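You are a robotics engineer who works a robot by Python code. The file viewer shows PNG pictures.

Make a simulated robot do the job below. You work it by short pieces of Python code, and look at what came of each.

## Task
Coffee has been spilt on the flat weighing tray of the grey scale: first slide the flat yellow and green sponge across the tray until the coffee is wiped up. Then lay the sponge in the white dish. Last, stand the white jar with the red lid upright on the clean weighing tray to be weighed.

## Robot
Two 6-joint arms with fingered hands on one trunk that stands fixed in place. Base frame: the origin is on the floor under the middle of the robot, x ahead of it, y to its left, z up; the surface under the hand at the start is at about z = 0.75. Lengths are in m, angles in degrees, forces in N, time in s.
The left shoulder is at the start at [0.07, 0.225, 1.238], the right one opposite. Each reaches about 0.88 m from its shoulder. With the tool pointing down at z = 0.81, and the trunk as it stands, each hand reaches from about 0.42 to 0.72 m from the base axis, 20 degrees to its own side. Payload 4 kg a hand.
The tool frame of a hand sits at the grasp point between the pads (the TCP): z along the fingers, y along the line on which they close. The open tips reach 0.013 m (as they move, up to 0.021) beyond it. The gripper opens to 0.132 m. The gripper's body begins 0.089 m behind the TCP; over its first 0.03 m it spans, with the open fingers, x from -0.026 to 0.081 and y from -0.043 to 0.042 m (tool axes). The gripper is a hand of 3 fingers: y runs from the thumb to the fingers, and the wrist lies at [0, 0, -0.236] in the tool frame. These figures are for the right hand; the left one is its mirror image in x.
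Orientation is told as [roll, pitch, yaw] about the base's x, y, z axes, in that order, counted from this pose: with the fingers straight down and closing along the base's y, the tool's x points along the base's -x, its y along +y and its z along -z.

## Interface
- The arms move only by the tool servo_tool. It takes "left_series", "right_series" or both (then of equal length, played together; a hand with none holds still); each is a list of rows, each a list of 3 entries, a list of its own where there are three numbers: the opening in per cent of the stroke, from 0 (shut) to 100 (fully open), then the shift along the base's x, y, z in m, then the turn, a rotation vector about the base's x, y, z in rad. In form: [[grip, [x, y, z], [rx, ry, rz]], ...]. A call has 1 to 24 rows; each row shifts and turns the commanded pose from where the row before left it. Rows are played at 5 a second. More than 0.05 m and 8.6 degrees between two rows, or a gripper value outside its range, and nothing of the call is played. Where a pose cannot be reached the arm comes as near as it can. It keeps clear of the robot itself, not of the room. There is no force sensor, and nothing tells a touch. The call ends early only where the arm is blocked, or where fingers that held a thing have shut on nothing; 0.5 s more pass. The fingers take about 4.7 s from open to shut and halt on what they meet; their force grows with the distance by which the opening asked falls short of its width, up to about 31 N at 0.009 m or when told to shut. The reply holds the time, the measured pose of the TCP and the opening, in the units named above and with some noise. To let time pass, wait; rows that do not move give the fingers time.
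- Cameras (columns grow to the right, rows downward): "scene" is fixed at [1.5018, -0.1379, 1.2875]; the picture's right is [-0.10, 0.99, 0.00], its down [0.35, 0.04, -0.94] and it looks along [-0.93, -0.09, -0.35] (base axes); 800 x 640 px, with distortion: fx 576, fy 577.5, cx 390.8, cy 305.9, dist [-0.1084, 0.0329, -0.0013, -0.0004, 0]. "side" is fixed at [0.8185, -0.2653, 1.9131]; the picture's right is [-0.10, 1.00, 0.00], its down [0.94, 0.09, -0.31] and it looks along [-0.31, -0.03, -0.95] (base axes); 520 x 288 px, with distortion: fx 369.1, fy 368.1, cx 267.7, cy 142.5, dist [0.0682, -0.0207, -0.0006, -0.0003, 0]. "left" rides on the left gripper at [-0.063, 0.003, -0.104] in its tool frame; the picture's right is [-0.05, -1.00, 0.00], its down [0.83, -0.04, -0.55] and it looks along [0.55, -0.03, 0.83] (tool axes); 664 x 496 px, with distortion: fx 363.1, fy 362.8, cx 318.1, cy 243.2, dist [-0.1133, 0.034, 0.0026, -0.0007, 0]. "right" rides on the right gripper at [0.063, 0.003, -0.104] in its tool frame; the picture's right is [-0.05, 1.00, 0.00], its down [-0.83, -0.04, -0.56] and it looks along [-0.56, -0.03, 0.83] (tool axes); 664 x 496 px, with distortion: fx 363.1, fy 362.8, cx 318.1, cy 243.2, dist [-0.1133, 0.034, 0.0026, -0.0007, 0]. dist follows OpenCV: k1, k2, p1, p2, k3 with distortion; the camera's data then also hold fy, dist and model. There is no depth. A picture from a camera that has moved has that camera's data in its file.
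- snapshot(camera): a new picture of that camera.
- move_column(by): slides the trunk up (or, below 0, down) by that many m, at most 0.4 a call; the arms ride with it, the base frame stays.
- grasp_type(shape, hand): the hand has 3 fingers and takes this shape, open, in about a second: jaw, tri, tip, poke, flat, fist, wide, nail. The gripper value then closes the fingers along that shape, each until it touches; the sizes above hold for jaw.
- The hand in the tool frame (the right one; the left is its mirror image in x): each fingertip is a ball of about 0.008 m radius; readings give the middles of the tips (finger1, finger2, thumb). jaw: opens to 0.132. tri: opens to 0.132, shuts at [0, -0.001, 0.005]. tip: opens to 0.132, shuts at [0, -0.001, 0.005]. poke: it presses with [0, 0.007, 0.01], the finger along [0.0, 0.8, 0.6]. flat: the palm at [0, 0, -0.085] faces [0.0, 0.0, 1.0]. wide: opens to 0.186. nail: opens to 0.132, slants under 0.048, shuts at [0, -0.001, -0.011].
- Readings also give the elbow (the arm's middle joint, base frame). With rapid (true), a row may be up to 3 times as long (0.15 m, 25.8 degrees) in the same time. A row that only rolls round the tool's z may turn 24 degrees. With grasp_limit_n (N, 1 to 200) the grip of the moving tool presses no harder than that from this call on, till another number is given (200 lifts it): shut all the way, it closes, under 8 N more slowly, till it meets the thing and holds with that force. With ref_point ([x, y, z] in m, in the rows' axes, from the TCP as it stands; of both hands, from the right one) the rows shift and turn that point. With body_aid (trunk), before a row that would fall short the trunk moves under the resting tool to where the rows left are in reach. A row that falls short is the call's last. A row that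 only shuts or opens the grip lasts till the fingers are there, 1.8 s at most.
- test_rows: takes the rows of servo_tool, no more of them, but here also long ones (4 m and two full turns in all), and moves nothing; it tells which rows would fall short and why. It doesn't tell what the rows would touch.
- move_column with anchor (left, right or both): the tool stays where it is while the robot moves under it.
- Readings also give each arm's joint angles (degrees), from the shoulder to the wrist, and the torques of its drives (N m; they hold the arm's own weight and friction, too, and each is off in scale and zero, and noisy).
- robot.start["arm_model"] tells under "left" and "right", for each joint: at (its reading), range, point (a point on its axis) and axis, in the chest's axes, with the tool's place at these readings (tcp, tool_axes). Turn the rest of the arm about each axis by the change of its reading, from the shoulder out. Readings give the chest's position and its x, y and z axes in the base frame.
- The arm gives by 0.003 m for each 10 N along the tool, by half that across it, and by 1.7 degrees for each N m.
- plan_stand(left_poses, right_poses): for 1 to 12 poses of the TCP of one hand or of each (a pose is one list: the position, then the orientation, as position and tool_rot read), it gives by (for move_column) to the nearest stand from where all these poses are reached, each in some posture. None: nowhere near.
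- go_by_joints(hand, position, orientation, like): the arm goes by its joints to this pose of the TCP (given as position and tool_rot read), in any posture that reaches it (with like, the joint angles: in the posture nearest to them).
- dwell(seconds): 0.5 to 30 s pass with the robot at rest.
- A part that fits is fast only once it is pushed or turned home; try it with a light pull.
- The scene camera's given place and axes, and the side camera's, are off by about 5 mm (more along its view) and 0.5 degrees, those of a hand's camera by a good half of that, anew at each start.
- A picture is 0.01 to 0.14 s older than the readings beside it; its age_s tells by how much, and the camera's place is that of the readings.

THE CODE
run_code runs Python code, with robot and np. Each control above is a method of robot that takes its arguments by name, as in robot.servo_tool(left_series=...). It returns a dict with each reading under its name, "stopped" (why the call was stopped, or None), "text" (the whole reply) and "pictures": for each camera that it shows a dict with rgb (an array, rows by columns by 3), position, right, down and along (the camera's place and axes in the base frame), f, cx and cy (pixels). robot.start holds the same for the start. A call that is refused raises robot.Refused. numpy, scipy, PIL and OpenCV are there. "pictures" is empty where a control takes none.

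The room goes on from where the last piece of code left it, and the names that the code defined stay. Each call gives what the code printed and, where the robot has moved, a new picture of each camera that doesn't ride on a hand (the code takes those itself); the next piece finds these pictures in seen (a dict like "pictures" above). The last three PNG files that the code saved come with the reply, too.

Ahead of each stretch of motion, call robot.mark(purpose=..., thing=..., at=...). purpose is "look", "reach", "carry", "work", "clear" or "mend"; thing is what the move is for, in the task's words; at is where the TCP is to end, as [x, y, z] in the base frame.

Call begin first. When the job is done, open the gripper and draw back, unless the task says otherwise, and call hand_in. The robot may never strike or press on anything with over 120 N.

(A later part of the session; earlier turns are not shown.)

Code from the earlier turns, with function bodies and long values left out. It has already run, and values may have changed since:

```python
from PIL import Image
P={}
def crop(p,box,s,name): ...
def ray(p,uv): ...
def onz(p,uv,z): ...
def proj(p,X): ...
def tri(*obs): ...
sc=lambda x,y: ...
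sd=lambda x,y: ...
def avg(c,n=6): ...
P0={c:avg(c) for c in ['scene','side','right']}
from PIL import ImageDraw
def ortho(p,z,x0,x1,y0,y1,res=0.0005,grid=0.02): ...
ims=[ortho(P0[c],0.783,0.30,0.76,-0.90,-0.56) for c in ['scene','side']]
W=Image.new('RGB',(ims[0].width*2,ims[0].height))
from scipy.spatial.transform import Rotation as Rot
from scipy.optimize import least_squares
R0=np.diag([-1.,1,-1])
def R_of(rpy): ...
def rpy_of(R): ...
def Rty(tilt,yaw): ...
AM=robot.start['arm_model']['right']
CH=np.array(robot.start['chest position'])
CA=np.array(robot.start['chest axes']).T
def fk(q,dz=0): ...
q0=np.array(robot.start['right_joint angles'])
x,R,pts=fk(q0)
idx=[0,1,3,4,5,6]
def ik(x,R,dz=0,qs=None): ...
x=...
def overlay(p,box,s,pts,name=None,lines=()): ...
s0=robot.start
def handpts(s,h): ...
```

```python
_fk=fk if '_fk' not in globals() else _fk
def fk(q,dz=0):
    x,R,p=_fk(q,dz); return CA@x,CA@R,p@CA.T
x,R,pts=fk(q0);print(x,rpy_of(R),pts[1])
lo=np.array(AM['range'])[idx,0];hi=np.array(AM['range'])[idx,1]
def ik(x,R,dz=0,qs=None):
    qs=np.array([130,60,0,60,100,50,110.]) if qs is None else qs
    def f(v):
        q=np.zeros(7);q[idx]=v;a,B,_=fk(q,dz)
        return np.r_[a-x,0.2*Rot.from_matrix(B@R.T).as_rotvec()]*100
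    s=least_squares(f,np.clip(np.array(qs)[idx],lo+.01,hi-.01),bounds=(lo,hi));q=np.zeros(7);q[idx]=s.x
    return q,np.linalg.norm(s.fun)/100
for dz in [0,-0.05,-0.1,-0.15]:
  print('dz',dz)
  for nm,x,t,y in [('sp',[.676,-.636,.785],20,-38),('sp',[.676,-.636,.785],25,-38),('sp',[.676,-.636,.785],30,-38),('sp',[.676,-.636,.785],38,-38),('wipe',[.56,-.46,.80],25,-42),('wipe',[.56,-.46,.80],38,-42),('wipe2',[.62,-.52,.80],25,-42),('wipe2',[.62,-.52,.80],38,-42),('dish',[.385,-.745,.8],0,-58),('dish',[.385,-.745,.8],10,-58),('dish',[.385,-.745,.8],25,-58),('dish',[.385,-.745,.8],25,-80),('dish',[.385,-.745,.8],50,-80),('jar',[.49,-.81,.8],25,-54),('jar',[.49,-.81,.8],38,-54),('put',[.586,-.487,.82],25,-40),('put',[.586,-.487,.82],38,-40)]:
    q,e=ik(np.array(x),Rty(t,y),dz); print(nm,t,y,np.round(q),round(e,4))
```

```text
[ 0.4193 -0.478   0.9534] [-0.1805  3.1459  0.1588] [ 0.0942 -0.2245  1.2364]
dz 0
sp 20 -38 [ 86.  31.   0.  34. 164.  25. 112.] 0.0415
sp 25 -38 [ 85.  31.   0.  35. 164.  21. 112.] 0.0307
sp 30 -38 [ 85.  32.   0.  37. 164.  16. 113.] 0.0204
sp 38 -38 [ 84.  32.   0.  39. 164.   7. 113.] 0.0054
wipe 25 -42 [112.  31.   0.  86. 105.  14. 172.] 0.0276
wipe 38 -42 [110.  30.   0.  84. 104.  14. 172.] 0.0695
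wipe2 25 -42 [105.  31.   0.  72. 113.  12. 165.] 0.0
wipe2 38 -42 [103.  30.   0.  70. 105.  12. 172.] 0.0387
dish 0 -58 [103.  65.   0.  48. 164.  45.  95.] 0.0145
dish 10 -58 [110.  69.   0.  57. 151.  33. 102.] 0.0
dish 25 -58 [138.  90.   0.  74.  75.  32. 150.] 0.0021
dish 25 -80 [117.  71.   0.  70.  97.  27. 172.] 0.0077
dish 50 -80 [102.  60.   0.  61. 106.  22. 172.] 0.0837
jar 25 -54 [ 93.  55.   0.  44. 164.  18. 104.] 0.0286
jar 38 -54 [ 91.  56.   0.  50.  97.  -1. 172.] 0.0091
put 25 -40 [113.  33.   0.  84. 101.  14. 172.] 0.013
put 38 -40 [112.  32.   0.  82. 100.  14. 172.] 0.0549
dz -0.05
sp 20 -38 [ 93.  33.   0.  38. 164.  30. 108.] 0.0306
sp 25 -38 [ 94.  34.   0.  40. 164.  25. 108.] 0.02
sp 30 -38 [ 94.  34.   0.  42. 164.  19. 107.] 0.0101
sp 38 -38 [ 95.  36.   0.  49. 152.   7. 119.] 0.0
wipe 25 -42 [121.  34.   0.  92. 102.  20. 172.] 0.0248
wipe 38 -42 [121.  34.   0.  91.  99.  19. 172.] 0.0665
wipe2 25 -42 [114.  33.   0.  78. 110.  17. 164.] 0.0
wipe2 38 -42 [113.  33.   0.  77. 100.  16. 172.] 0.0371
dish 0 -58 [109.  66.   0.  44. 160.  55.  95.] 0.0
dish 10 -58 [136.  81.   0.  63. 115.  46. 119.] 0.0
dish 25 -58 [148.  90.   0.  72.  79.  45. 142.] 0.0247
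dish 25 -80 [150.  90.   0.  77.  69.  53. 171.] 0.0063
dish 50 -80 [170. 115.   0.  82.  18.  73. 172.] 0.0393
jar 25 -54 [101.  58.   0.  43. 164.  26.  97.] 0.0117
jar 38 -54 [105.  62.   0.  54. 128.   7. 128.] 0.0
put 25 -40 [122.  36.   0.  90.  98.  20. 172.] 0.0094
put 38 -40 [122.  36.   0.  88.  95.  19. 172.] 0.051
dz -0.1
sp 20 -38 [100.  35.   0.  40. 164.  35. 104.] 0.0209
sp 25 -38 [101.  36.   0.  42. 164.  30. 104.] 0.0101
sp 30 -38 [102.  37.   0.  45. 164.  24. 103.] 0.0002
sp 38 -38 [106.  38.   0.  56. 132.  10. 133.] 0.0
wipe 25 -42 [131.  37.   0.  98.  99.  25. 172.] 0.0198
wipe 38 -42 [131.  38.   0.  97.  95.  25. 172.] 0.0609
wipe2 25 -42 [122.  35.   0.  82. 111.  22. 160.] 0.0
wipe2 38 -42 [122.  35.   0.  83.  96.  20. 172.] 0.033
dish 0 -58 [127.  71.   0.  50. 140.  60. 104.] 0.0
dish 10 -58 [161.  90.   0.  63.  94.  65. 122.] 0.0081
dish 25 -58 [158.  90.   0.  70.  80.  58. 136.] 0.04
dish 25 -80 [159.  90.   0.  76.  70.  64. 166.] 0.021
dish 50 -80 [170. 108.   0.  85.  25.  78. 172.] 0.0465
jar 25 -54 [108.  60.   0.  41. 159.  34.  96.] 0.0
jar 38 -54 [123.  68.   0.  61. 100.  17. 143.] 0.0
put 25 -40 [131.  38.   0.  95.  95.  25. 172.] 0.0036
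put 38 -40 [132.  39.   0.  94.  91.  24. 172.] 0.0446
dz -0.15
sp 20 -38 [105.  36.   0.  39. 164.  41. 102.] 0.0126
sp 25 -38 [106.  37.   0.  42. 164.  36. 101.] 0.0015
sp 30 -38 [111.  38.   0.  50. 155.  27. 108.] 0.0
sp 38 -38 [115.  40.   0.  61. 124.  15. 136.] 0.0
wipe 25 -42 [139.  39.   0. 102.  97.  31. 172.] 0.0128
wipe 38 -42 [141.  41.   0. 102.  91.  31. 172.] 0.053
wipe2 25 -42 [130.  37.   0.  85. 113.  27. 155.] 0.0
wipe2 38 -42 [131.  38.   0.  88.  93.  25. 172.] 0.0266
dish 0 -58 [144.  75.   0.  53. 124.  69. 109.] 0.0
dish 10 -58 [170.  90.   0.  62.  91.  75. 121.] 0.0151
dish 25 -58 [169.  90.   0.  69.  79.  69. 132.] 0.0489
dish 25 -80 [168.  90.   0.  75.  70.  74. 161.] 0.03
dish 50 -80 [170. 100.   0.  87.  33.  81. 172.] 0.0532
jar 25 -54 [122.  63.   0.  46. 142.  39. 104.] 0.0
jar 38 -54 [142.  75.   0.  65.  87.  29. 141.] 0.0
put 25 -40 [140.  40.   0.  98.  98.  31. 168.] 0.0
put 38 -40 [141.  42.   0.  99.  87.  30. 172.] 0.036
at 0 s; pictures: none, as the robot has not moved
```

```python
for dz in [-0.15,-0.18,-0.21,-0.24]:
  print('dz',dz)
  for nm,x,t,y in [('pre',[.65,-.616,.85],25,-38.5),('sp',[.674,-.634,.783],20,-38.5),('sp',[.674,-.634,.783],23,-38.5),('sp',[.674,-.634,.783],25,-38.5),('lift',[.674,-.634,.82],25,-38.5),('wipeA',[.547,-.529,.80],25,-42),('wipeB',[.629,-.443,.80],25,-42),('wipeB',[.615,-.43,.80],25,-38),('dish',[.385,-.745,.8],0,-58),('dish',[.385,-.745,.8],0,-38),('dish',[.385,-.745,.86],0,-58),('dish',[.385,-.745,.8],5,-58),('dish',[.385,-.745,.8],10,-90),('dish',[.378,-.733,.8],0,-58),('mid',[.47,-.62,.87],10,-50),('jar',[.49,-.81,.8],20,-40),('jar',[.49,-.81,.8],25,-35),('jarup',[.49,-.81,.88],25,-35),('put',[.586,-.487,.82],25,-35)]:
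    q,e=ik(np.array(x),Rty(t,y),dz); print(nm,t,y,np.round(q),round(e,4))
```

```text
dz -0.15
pre 25 -38.5 [126.  41.   0.  61. 143.  36. 115.] 0.0
sp 20 -38.5 [105.  36.   0.  39. 164.  41. 102.] 0.0111
sp 23 -38.5 [106.  37.   0.  41. 164.  38. 102.] 0.0043
sp 25 -38.5 [107.  37.   0.  42. 164.  36. 102.] 0.0
lift 25 -38.5 [112.  38.   0.  45. 159.  39. 104.] 0.0
wipeA 25 -42 [144.  54.   0. 101.  84.  37. 170.] 0.0
wipeB 25 -42 [130.  26.   0.  91. 112.  25. 168.] 0.0
wipeB 25 -38 [133.  27.   0.  96. 105.  24. 172.] 0.0001
dish 0 -58 [144.  75.   0.  53. 124.  69. 109.] 0.0
dish 0 -38 [144.  75.   0.  53. 124.  69.  89.] 0.0
dish 0 -58 [159.  77.   0.  54. 113.  80. 112.] 0.0
dish 5 -58 [170.  89.   0.  60.  94.  77. 118.] 0.0031
dish 10 -90 [170.  89.   0.  65.  86.  77. 157.] 0.0052
dish 0 -58 [163.  85.   0.  59. 104.  77. 117.] 0.0
mid 10 -50 [170.  77.   0.  86.  96.  73. 138.] 0.0015
jar 20 -40 [113.  62.   0.  35. 164.  48.  76.] 0.0037
jar 25 -35 [120.  65.   0.  41. 160.  41.  70.] 0.0
jarup 25 -35 [139.  67.   0.  44. 140.  50.  79.] 0.0
put 25 -35 [141.  42.   0.  98.  97.  30. 162.] 0.0
dz -0.18
pre 25 -38.5 [129.  41.   0.  60. 142.  40. 115.] 0.0
sp 20 -38.5 [108.  36.   0.  38. 164.  46. 101.] 0.007
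sp 23 -38.5 [109.  37.   0.  39. 164.  43. 101.] 0.0
sp 25 -38.5 [111.  37.   0.  44. 160.  38. 103.] 0.0
lift 25 -38.5 [116.  38.   0.  45. 157.  41. 104.] 0.0
wipeA 25 -42 [149.  55.   0. 101.  87.  41. 166.] 0.0
wipeB 25 -42 [134.  26.   0.  91. 116.  28. 164.] 0.0
wipeB 25 -38 [137.  27.   0.  97. 109.  27. 167.] 0.0
dish 0 -58 [153.  77.   0.  54. 118.  75. 111.] 0.0
dish 0 -38 [153.  77.   0.  54. 118.  75.  91.] 0.0
dish 0 -58 [163.  76.   0.  53. 112.  83. 112.] 0.0
dish 5 -58 [170.  86.   0.  60.  97.  79. 118.] 0.0054
dish 10 -90 [170.  86.   0.  64.  90.  79. 156.] 0.0077
dish 0 -58 [170.  86.   0.  59.  99.  83. 117.] 0.0013
mid 10 -50 [170.  73.   0.  85. 101.  74. 136.] 0.004
jar 20 -40 [116.  61.   0.  32. 163.  53.  76.] 0.0
jar 25 -35 [128.  67.   0.  43. 151.  44.  75.] 0.0
jarup 25 -35 [143.  67.   0.  43. 137.  54.  80.] 0.0
put 25 -35 [145.  43.   0.  99. 101.  33. 158.] 0.0
dz -0.21
pre 25 -38.5 [132.  40.   0.  60. 141.  43. 114.] 0.0
sp 20 -38.5 [110.  36.   0.  36. 164.  50. 100.] 0.0038
sp 23 -38.5 [113.  37.   0.  40. 161.  45. 101.] 0.0
sp 25 -38.5 [115.  38.   0.  45. 158.  41. 104.] 0.0
lift 25 -38.5 [120.  38.   0.  45. 155.  44. 105.] 0.0
wipeA 25 -42 [154.  56.   0. 102.  90.  45. 162.] 0.0
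wipeB 25 -42 [138.  26.   0.  92. 119.  31. 160.] 0.0
wipeB 25 -38 [141.  27.   0.  97. 114.  30. 162.] 0.0
dish 0 -58 [158.  77.   0.  54. 114.  79. 112.] 0.0
dish 0 -38 [158.  77.   0.  54. 114.  79.  92.] 0.0
dish 0 -58 [164.  73.   0.  52. 114.  86. 111.] 0.0
dish 5 -58 [170.  83.   0.  59. 100.  81. 117.] 0.007
dish 10 -90 [170.  82.   0.  63.  93.  81. 155.] 0.0096
dish 0 -58 [170.  83.   0.  58. 102.  85. 116.] 0.0029
mid 10 -50 [170.  68.   0.  83. 106.  76. 134.] 0.006
jar 20 -40 [121.  62.   0.  32. 157.  55.  78.] 0.0
jar 25 -35 [134.  67.   0.  44. 144.  48.  78.] 0.0
jarup 25 -35 [145.  65.   0.  41. 137.  58.  80.] 0.0
put 25 -35 [149.  43.   0.  99. 105.  37. 153.] 0.0
dz -0.24
pre 25 -38.5 [135.  40.   0.  58. 142.  47. 113.] 0.0
sp 20 -38.5 [112.  36.   0.  33. 164.  54.  99.] 0.0016
sp 23 -38.5 [116.  37.   0.  40. 159.  48. 102.] 0.0
sp 25 -38.5 [119.  38.   0.  45. 156.  44. 105.] 0.0
lift 25 -38.5 [122.  38.   0.  44. 154.  48. 105.] 0.0
wipeA 25 -42 [159.  56.   0. 102.  93.  49. 158.] 0.0
wipeB 25 -42 [142.  26.   0.  91. 123.  34. 156.] 0.0
wipeB 25 -38 [145.  27.   0.  97. 118.  33. 157.] 0.0
dish 0 -58 [162.  75.   0.  53. 113.  83. 112.] 0.0
dish 0 -38 [162.  75.   0.  53. 113.  83.  92.] 0.0
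dish 0 -58 [163.  70.   0.  49. 116.  89. 110.] 0.0
dish 5 -58 [170.  79.   0.  57. 103.  84. 116.] 0.0079
dish 10 -90 [170.  79.   0.  62.  96.  83. 154.] 0.0107
dish 0 -58 [170.  79.   0.  57. 105.  87. 116.] 0.0037
mid 10 -50 [170.  64.   0.  80. 110.  77. 132.] 0.0074
jar 20 -40 [125.  61.   0.  31. 154.  59.  79.] 0.0
jar 25 -35 [139.  67.   0.  43. 140.  51.  79.] 0.0
jarup 25 -35 [146.  63.   0.  38. 138.  61.  79.] 0.0
put 25 -35 [153.  42.   0.  98. 109.  40. 149.] 0.0
at 0 s; pictures: none, as the robot has not moved
```

```python
from scipy.spatial.transform import Slerp
from scipy.interpolate import PchipInterpolator
S=robot.start
cmd={'x':np.array(S['right_position']),'R':R_of(S['right_tool_rot']),'g':100.}
def path(way,n,g=None,ease=True,start=None):
    """way: list of (x,R); smooth path from the commanded pose; returns poses"""
    st=start or cmd
    X=np.array([st['x']]+[np.array(w[0],float) for w in way]); Rs=Rot.from_matrix([st['R']]+[w[1] for w in way])
    d=np.linalg.norm(np.diff(X,axis=0),axis=1)+0.15*(Rs[1:]*Rs[:-1].inv()).magnitude()+1e-6
    s=np.r_[0,np.cumsum(d)];s/=s[-1]
    t=np.arange(1,n+1)/n
    if ease: t=0.25*t+0.75*(1-np.cos(np.pi*t))/2
    t=np.clip(t,0,1)
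    xs=PchipInterpolator(s,X)(t); Rr=Slerp(s,Rs)(t).as_matrix()
    gs=[st['g']]*n if g is None else (list(g) if hasattr(g,'__len__') else [g]*n)
    return list(zip(gs,xs,Rr))
def rows_of(ps):
    x,R=cmd['x'],cmd['R'];rows=[]
    for g,a,B in ps:
        rows.append([float(g),[float(v) for v in a-x],[float(v) for v in Rot.from_matrix(B@R.T).as_rotvec()]]);x,R=a,B
    return rows
def show(r):
    print('stopped',r['stopped'],'t',r['t'])
    for k in ['right_position','right_tool_rot','right_opening','right_fingertips','right_joint angles','right_joint torques','chest position']: print(k,r[k])
    print('cmd',cmd['x'],rpy_of(cmd['R']))
def play(ps,**kw):
    global S
    S=robot.servo_tool(right_series=rows_of(ps),**kw)
    cmd.update(g=ps[-1][0],x=np.array(ps[-1][1]),R=ps[-1][2]); show(S); return S
def test(ps):
    rows=rows_of(ps)
    print('max step',max(np.linalg.norm(r[1]) for r in rows),np.degrees(max(np.linalg.norm(r[2]) for r in rows)))
    print(robot.test_rows(right_series=rows)['text'])
def chk(ps,dz,q=None):
    q=np.array(S['right_joint angles']) if q is None else q
    for g,x,R in ps:
        q,e=ik(x,R,dz,q);print(x,np.round(rpy_of(R)),np.round(q),round(e,4))
    return q
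Rg=Rty(24,-38.5)
ps=path([([0.658,-0.619,1.02],Rg)],12,g=58)
q=chk(ps,0);test(ps)
```

```text
[ 0.4265 -0.4831  0.957 ] [-0.  2. -1.] [167.  81.   0. 107.  95.  77. 108.] 0.0
[ 0.4405 -0.4913  0.9608] [-1.  1. -3.] [163.  75.   0. 104.  99.  70. 109.] 0.0
[ 0.4598 -0.5026  0.966 ] [-1. -1. -7.] [159.  69.   0. 101. 104.  64. 109.] 0.0
[ 0.4834 -0.5165  0.9725] [ -2.  -4. -10.] [155.  64.   0.  97. 109.  58. 109.] 0.0
[ 0.51   -0.5321  0.9797] [ -2.  -7. -14.] [151.  59.   0.  92. 115.  53. 110.] 0.0
[ 0.5383 -0.5487  0.9874] [ -2. -10. -19.] [147.  54.   0.  87. 121.  48. 110.] 0.0
[ 0.5665 -0.5653  0.9951] [ -2. -14. -23.] [142.  50.   0.  81. 126.  45. 110.] 0.0
[ 0.5931 -0.5809  1.0023] [ -2. -17. -28.] [138.  47.   0.  75. 132.  43. 111.] 0.0
[ 0.6167 -0.5948  1.0088] [ -1. -19. -31.] [134.  44.   0.  69. 137.  41. 111.] 0.0
[ 0.636  -0.6061  1.014 ] [ -1. -22. -35.] [130.  42.   0.  63. 142.  41. 111.] 0.0
[ 0.65   -0.6143  1.0178] [ -0. -23. -37.] [127.  41.   0.  59. 145.  41. 111.] 0.0
[ 0.658 -0.619  1.02 ] [ -0. -24. -39.] [126.  40.   0.  56. 147.  41. 111.] 0.0
max step 0.0336307557822873 5.525059009900437
every row is in reach
right fingertips at the last pose, as now bent (base frame): [[0.676, -0.56, 1.013], [0.694, -0.574, 1.023], [0.592, -0.683, 1.019]]
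at 0 s; pictures: scene, side
```

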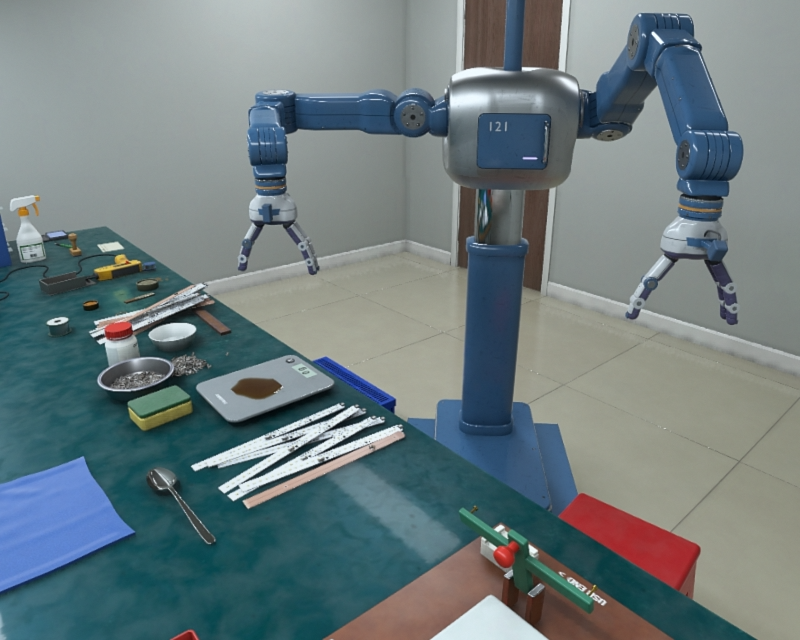

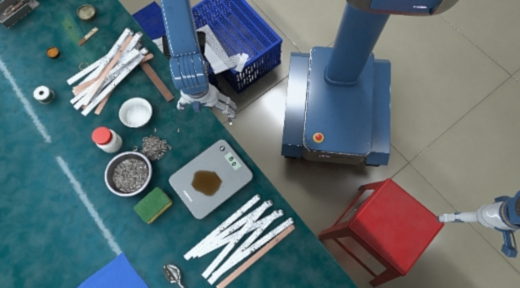

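```python
robot.mark(purpose='reach',thing='yellow and green sponge',at=[0.672,-0.633,0.783])
play(ps)
H1=avg('right',3);S1=S
Image.fromarray(H1['rgb']).resize((1328,992),Image.BICUBIC).save('a.png')
print(S['chest axes'],S['left_position'])
```

```text
stopped None t 3.6
right_position [0.6369, -0.6221, 1.0209]
right_tool_rot [0.1, -24.1, -38.2]
right_opening 0.076
right_fingertips [[0.0124, 0.0462, 0.0046], [-0.0117, 0.0462, 0.0054], [0.0009, -0.047, 0.0042]]
right_joint angles [130.8, 43.2, 0.0, 62.9, 139.2, 39.3, 114.7]
right_joint torques [9.0, -7.66, -1.7, -0.32, -1.25, -1.27, -0.15]
chest position [0.0238, 0.0003, 1.2375]
cmd [ 0.658 -0.619  1.02 ] [ -0.  -24.  -38.5]
[[0.9998, 0.0001, -0.019], [-0.0001, 1.0, 0.0001], [0.019, -0.0001, 0.9998]] [0.6582, 0.2252, 0.9695]
at 4 s; pictures: scene, side, a.png
```

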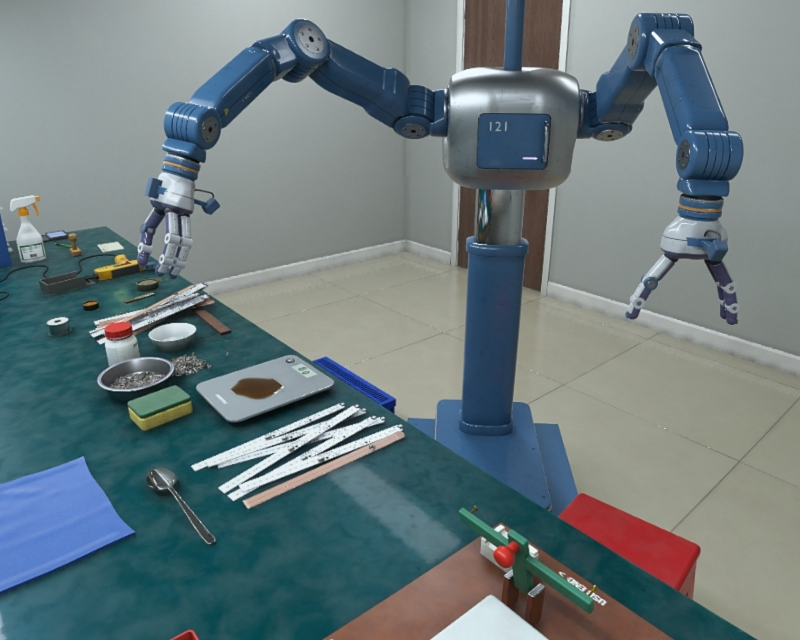

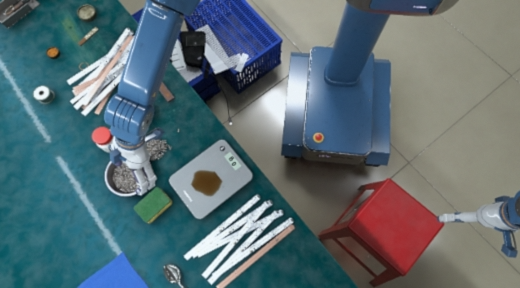

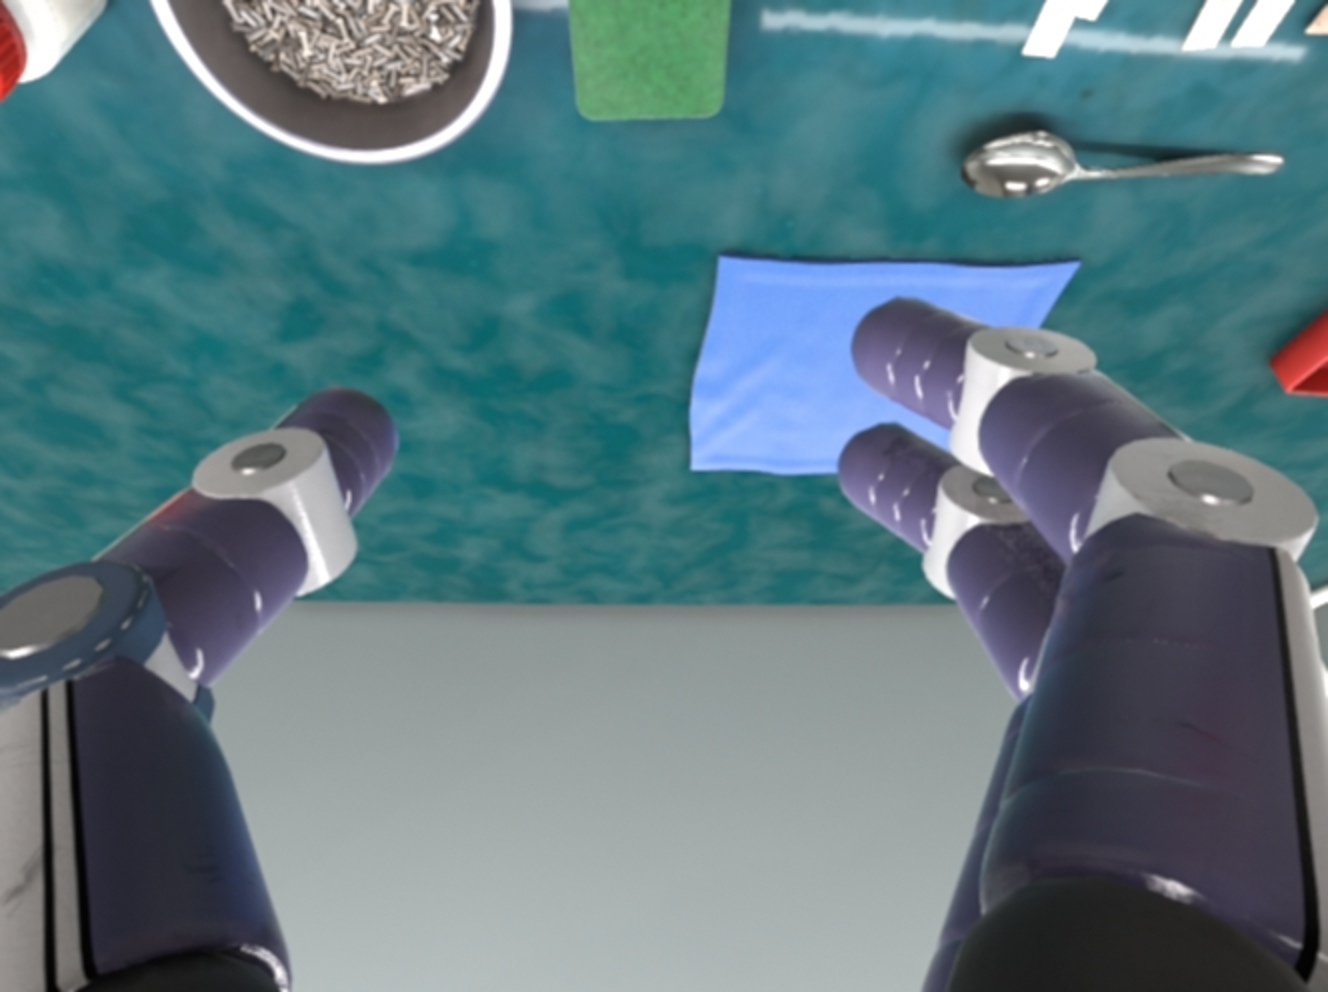

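```python
S=robot.move_column(by=-0.18)
cmd.update(x=np.array(S['right_position']),R=R_of(S['right_tool_rot']));show(S)
H2=avg('right',4);S2=S
Image.fromarray(H2['rgb']).resize((1328,992),Image.BICUBIC).save('a.png')
C2=avg('scene',4)
overlay(C2,(110,260,260,440),6,handpts(S,'right'),'b.png')
ortho(H2,0.781,0.58,0.78,-0.76,-0.56,res=0.00025,grid=0.01).save('c.png')
print(S['chest axes'],S['left_position'])
print(robot.test_rows(right_series=[[58,[0,0,0],[0,0,0]]])['text'],handpts(S,'right')[:3])
```

```text
stopped None t 6.4
right_position [0.6372, -0.6231, 0.8424]
right_tool_rot [0.0, -24.1, -38.3]
right_opening 0.076
right_fingertips [[0.0124, 0.0462, 0.0046], [-0.0117, 0.0462, 0.0054], [0.0009, -0.047, 0.0042]]
right_joint angles [130.0, 42.6, 0.0, 61.7, 140.5, 39.6, 114.0]
right_joint torques [8.61, -7.69, -1.31, -1.71, -1.24, -1.3, -0.12]
chest position [0.0195, 0.0006, 1.0591]
cmd [ 0.6372 -0.6231  0.8424] [  0.  -24.1 -38.3]
[[0.9998, 0.0001, -0.0189], [-0.0001, 1.0, -0.0001], [0.0189, 0.0001, 0.9998]] [0.6586, 0.2248, 0.7887]
every row is in reach
right fingertips at the last pose, as now bent (base frame): [[0.66, -0.581, 0.831], [0.677, -0.595, 0.841], [0.61, -0.661, 0.837]] [[ 0.6584 -0.581   0.8331]
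 [ 0.6759 -0.5948  0.8422]
 [ 0.6088 -0.6605  0.8382]]
at 6 s; pictures: scene, side, a.png, b.png, c.png
```

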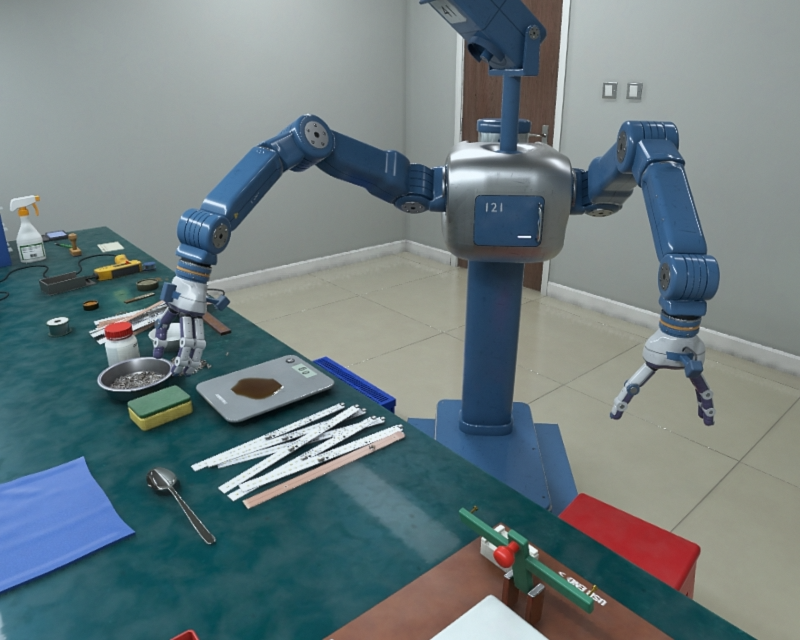

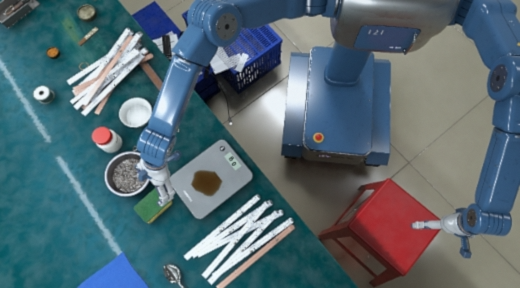

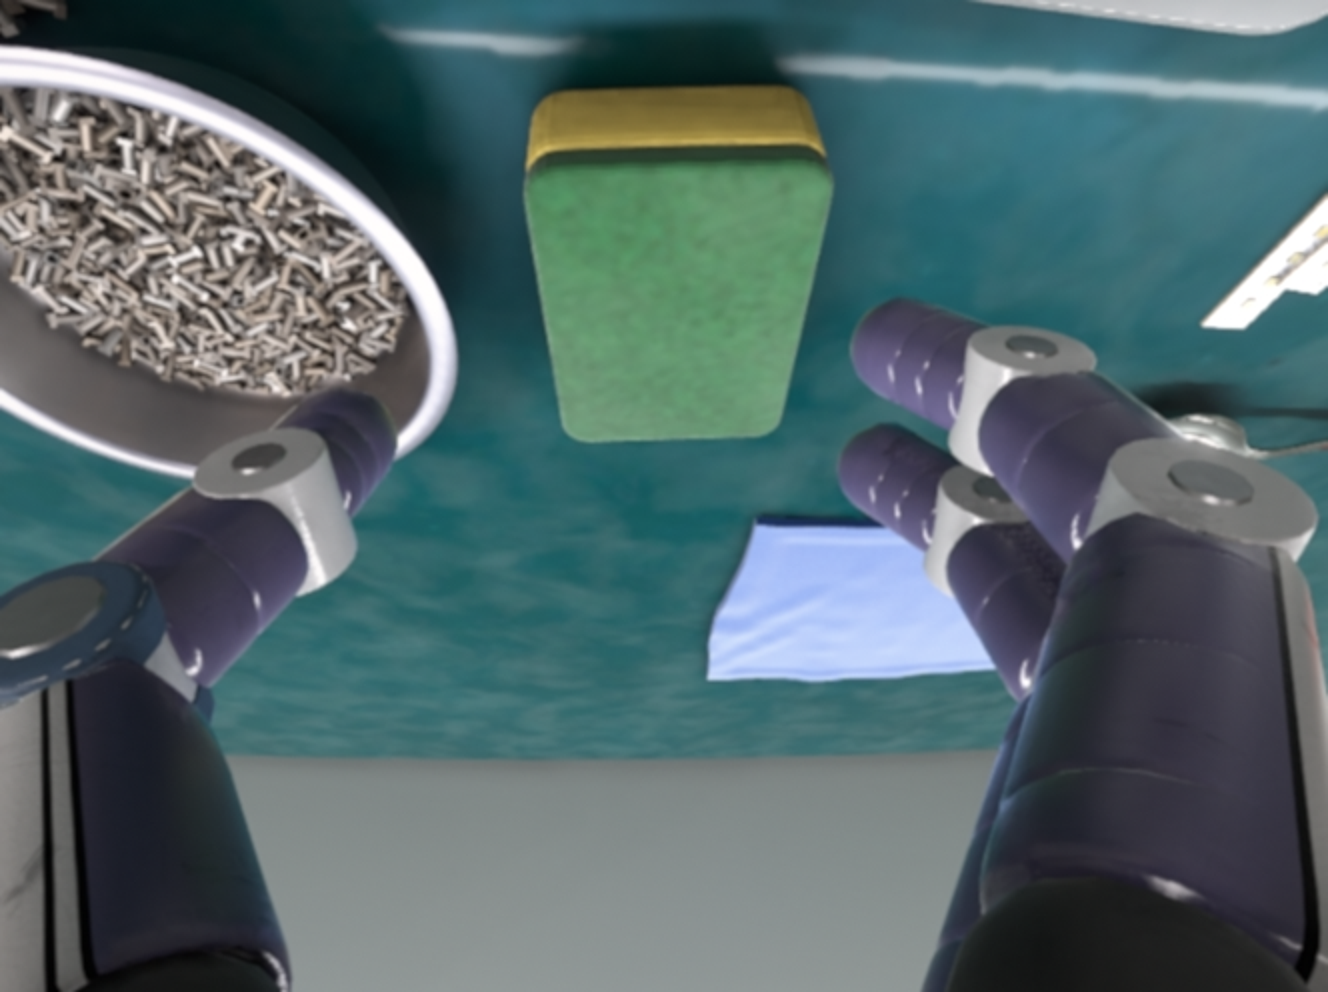

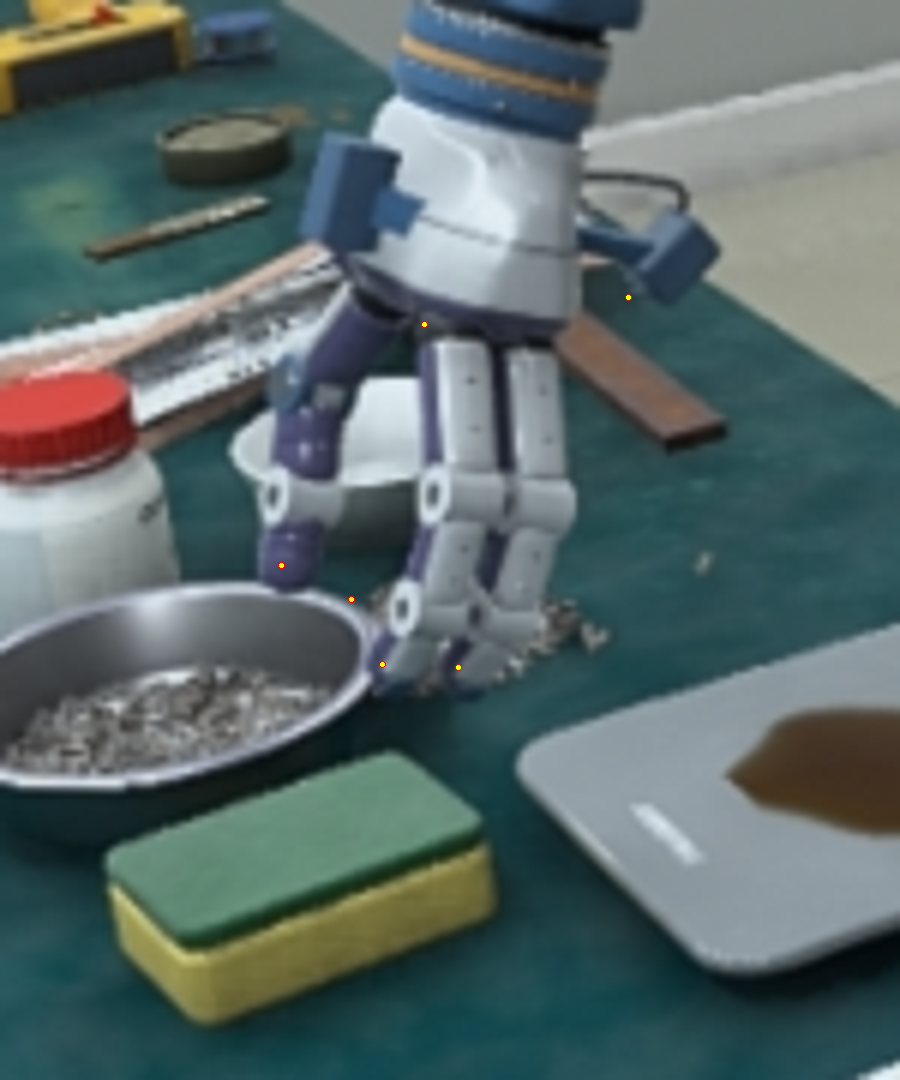

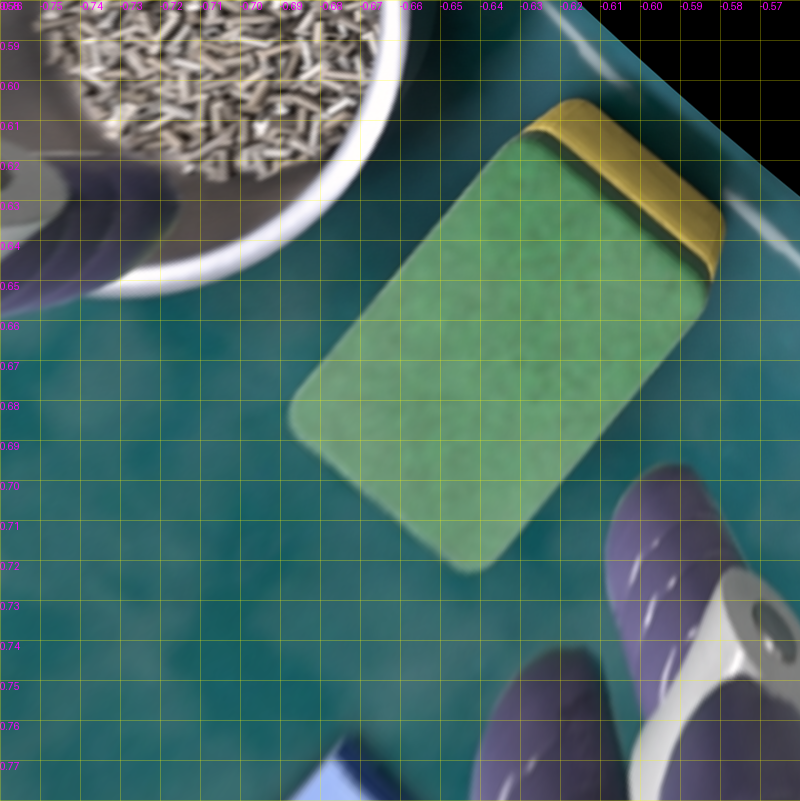

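```python
def ballring(p,c,r=0.008):
    d=c-np.array(p['position']);d/=np.linalg.norm(d);a=np.cross(d,[0,0,1.]);a/=np.linalg.norm(a);b=np.cross(d,a)
    t=np.linspace(0,2*np.pi,40);return c+r*(np.outer(np.cos(t),a)+np.outer(np.sin(t),b))
hp=handpts(S2,'right')[:3]
overlay(H2,(80,20,560,300),3,hp,'a.png',[ballring(H2,c) for c in hp])
hp0=handpts(s0,'right')[:3]
overlay(P0['right'],(0,100,664,496),2,hp0,'b.png',[ballring(P0['right'],c) for c in hp0])
print(proj(H2,hp),proj(P0['right'],hp0))
for p,s in [(H2,S2),(H1,S1),(P0['right'],s0)]:
    R=R_of(s['right_tool_rot']);print(R.T@(p['position']-np.array(s['right_position'])),R.T@p['right'],R.T@p['along'])
```

```text
[[454.1356 183.1423]
 [443.9185 242.0438]
 [185.254  225.8916]] [[532.6955 182.9546]
 [518.4567 243.1537]
 [113.4072 233.2218]]
[ 0.0636  0.0035 -0.105 ] [-0.0521  0.9987 -0.0006] [-0.5536 -0.0284  0.8323]
[ 0.0625  0.0018 -0.1052] [-0.0524  0.9986  0.0003] [-0.5541 -0.0294  0.832 ]
[ 0.0646  0.0032 -0.1046] [-0.0514  0.9987 -0.0012] [-0.557  -0.0276  0.83  ]
at 6 s; pictures: a.png, b.png
```

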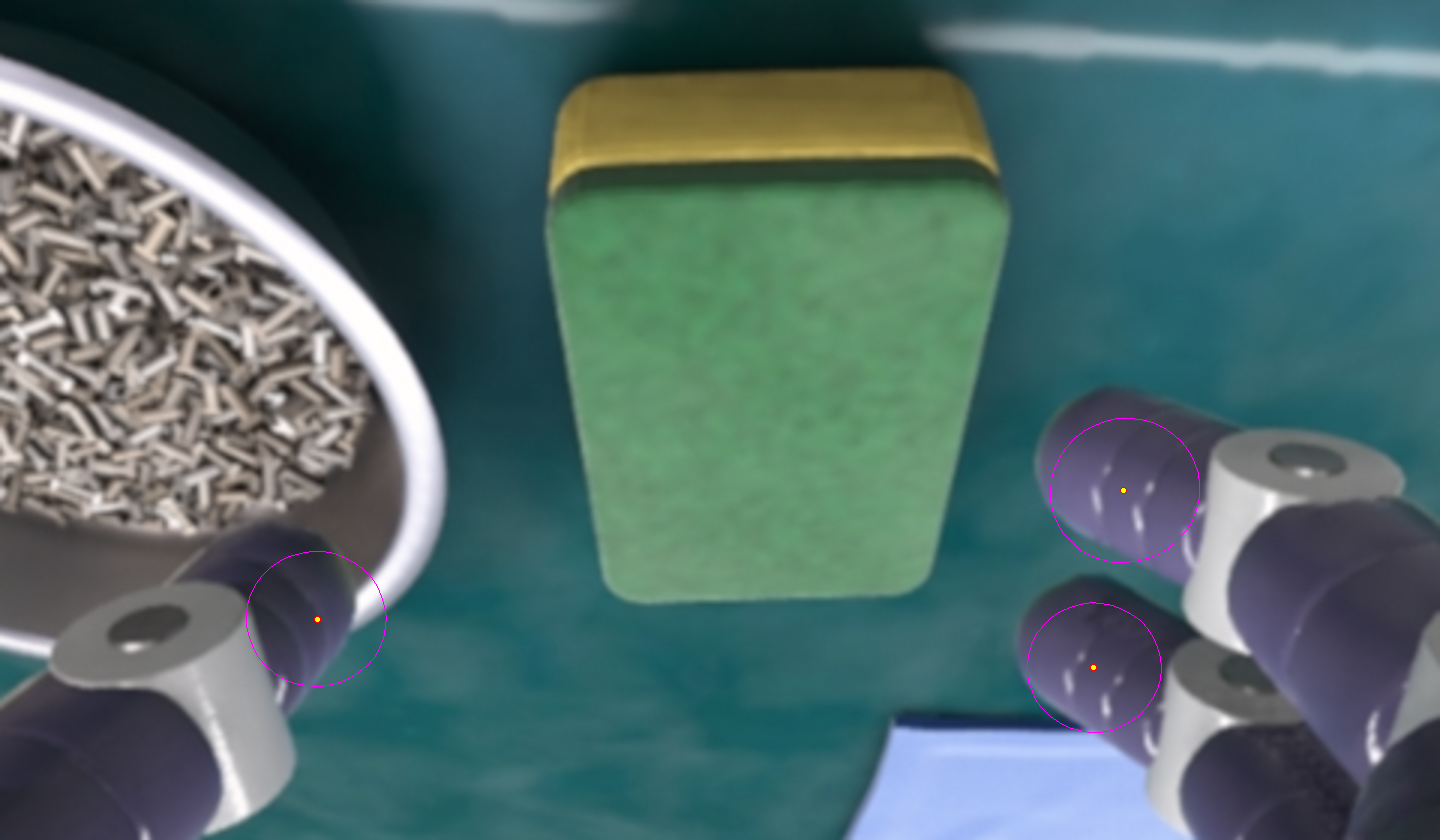

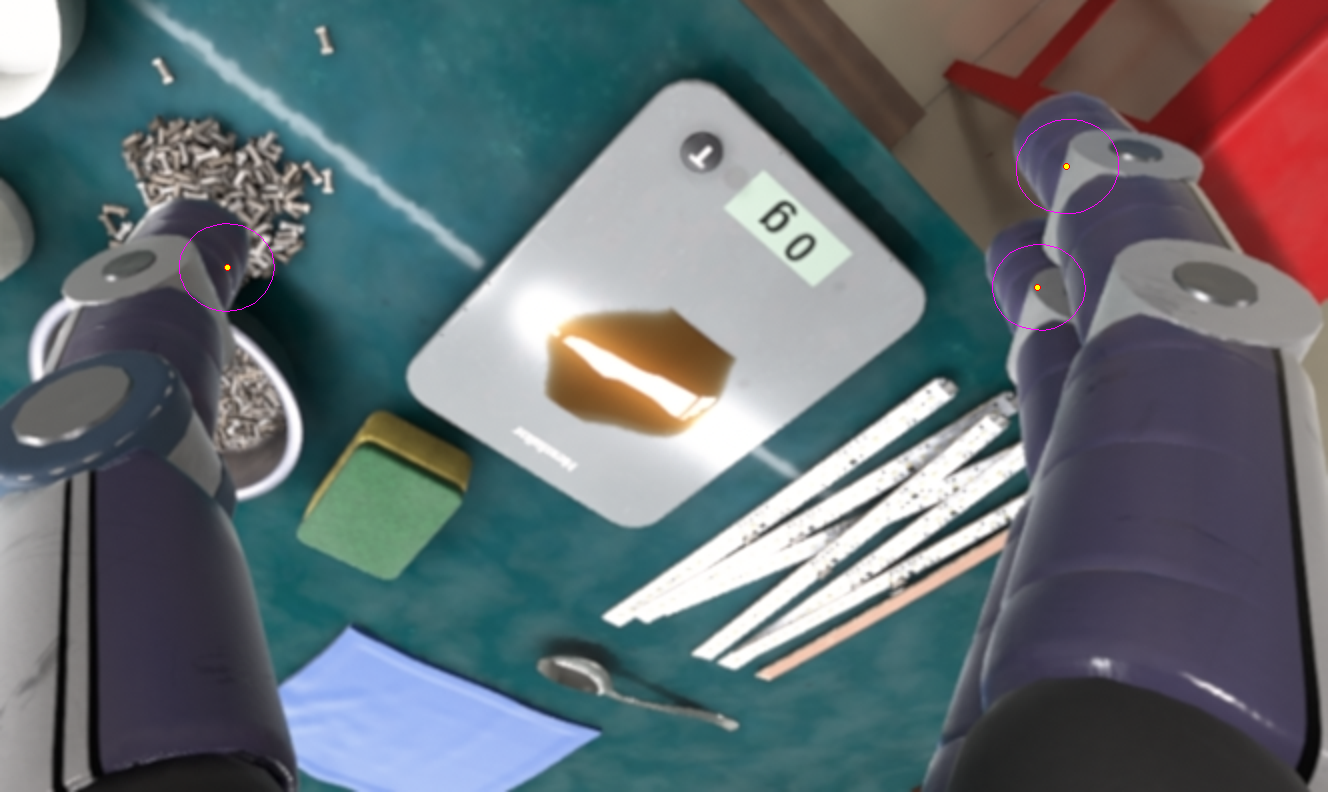

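```python
def grid_crop(p,box,s):
    im=Image.fromarray(p['rgb']).crop(box); im=im.resize((int(im.width*s),int(im.height*s)),Image.BICUBIC); return im
grid_crop(P0['scene'],(60,430,280,560),6).save('a.png')
grid_crop(P0['scene'],(185,345,345,430),8).save('b.png')
grid_crop(P0['side'],(90,130,260,288),7).save('c.png')
```

```text
at 6 s; pictures: a.png, b.png, c.png
```

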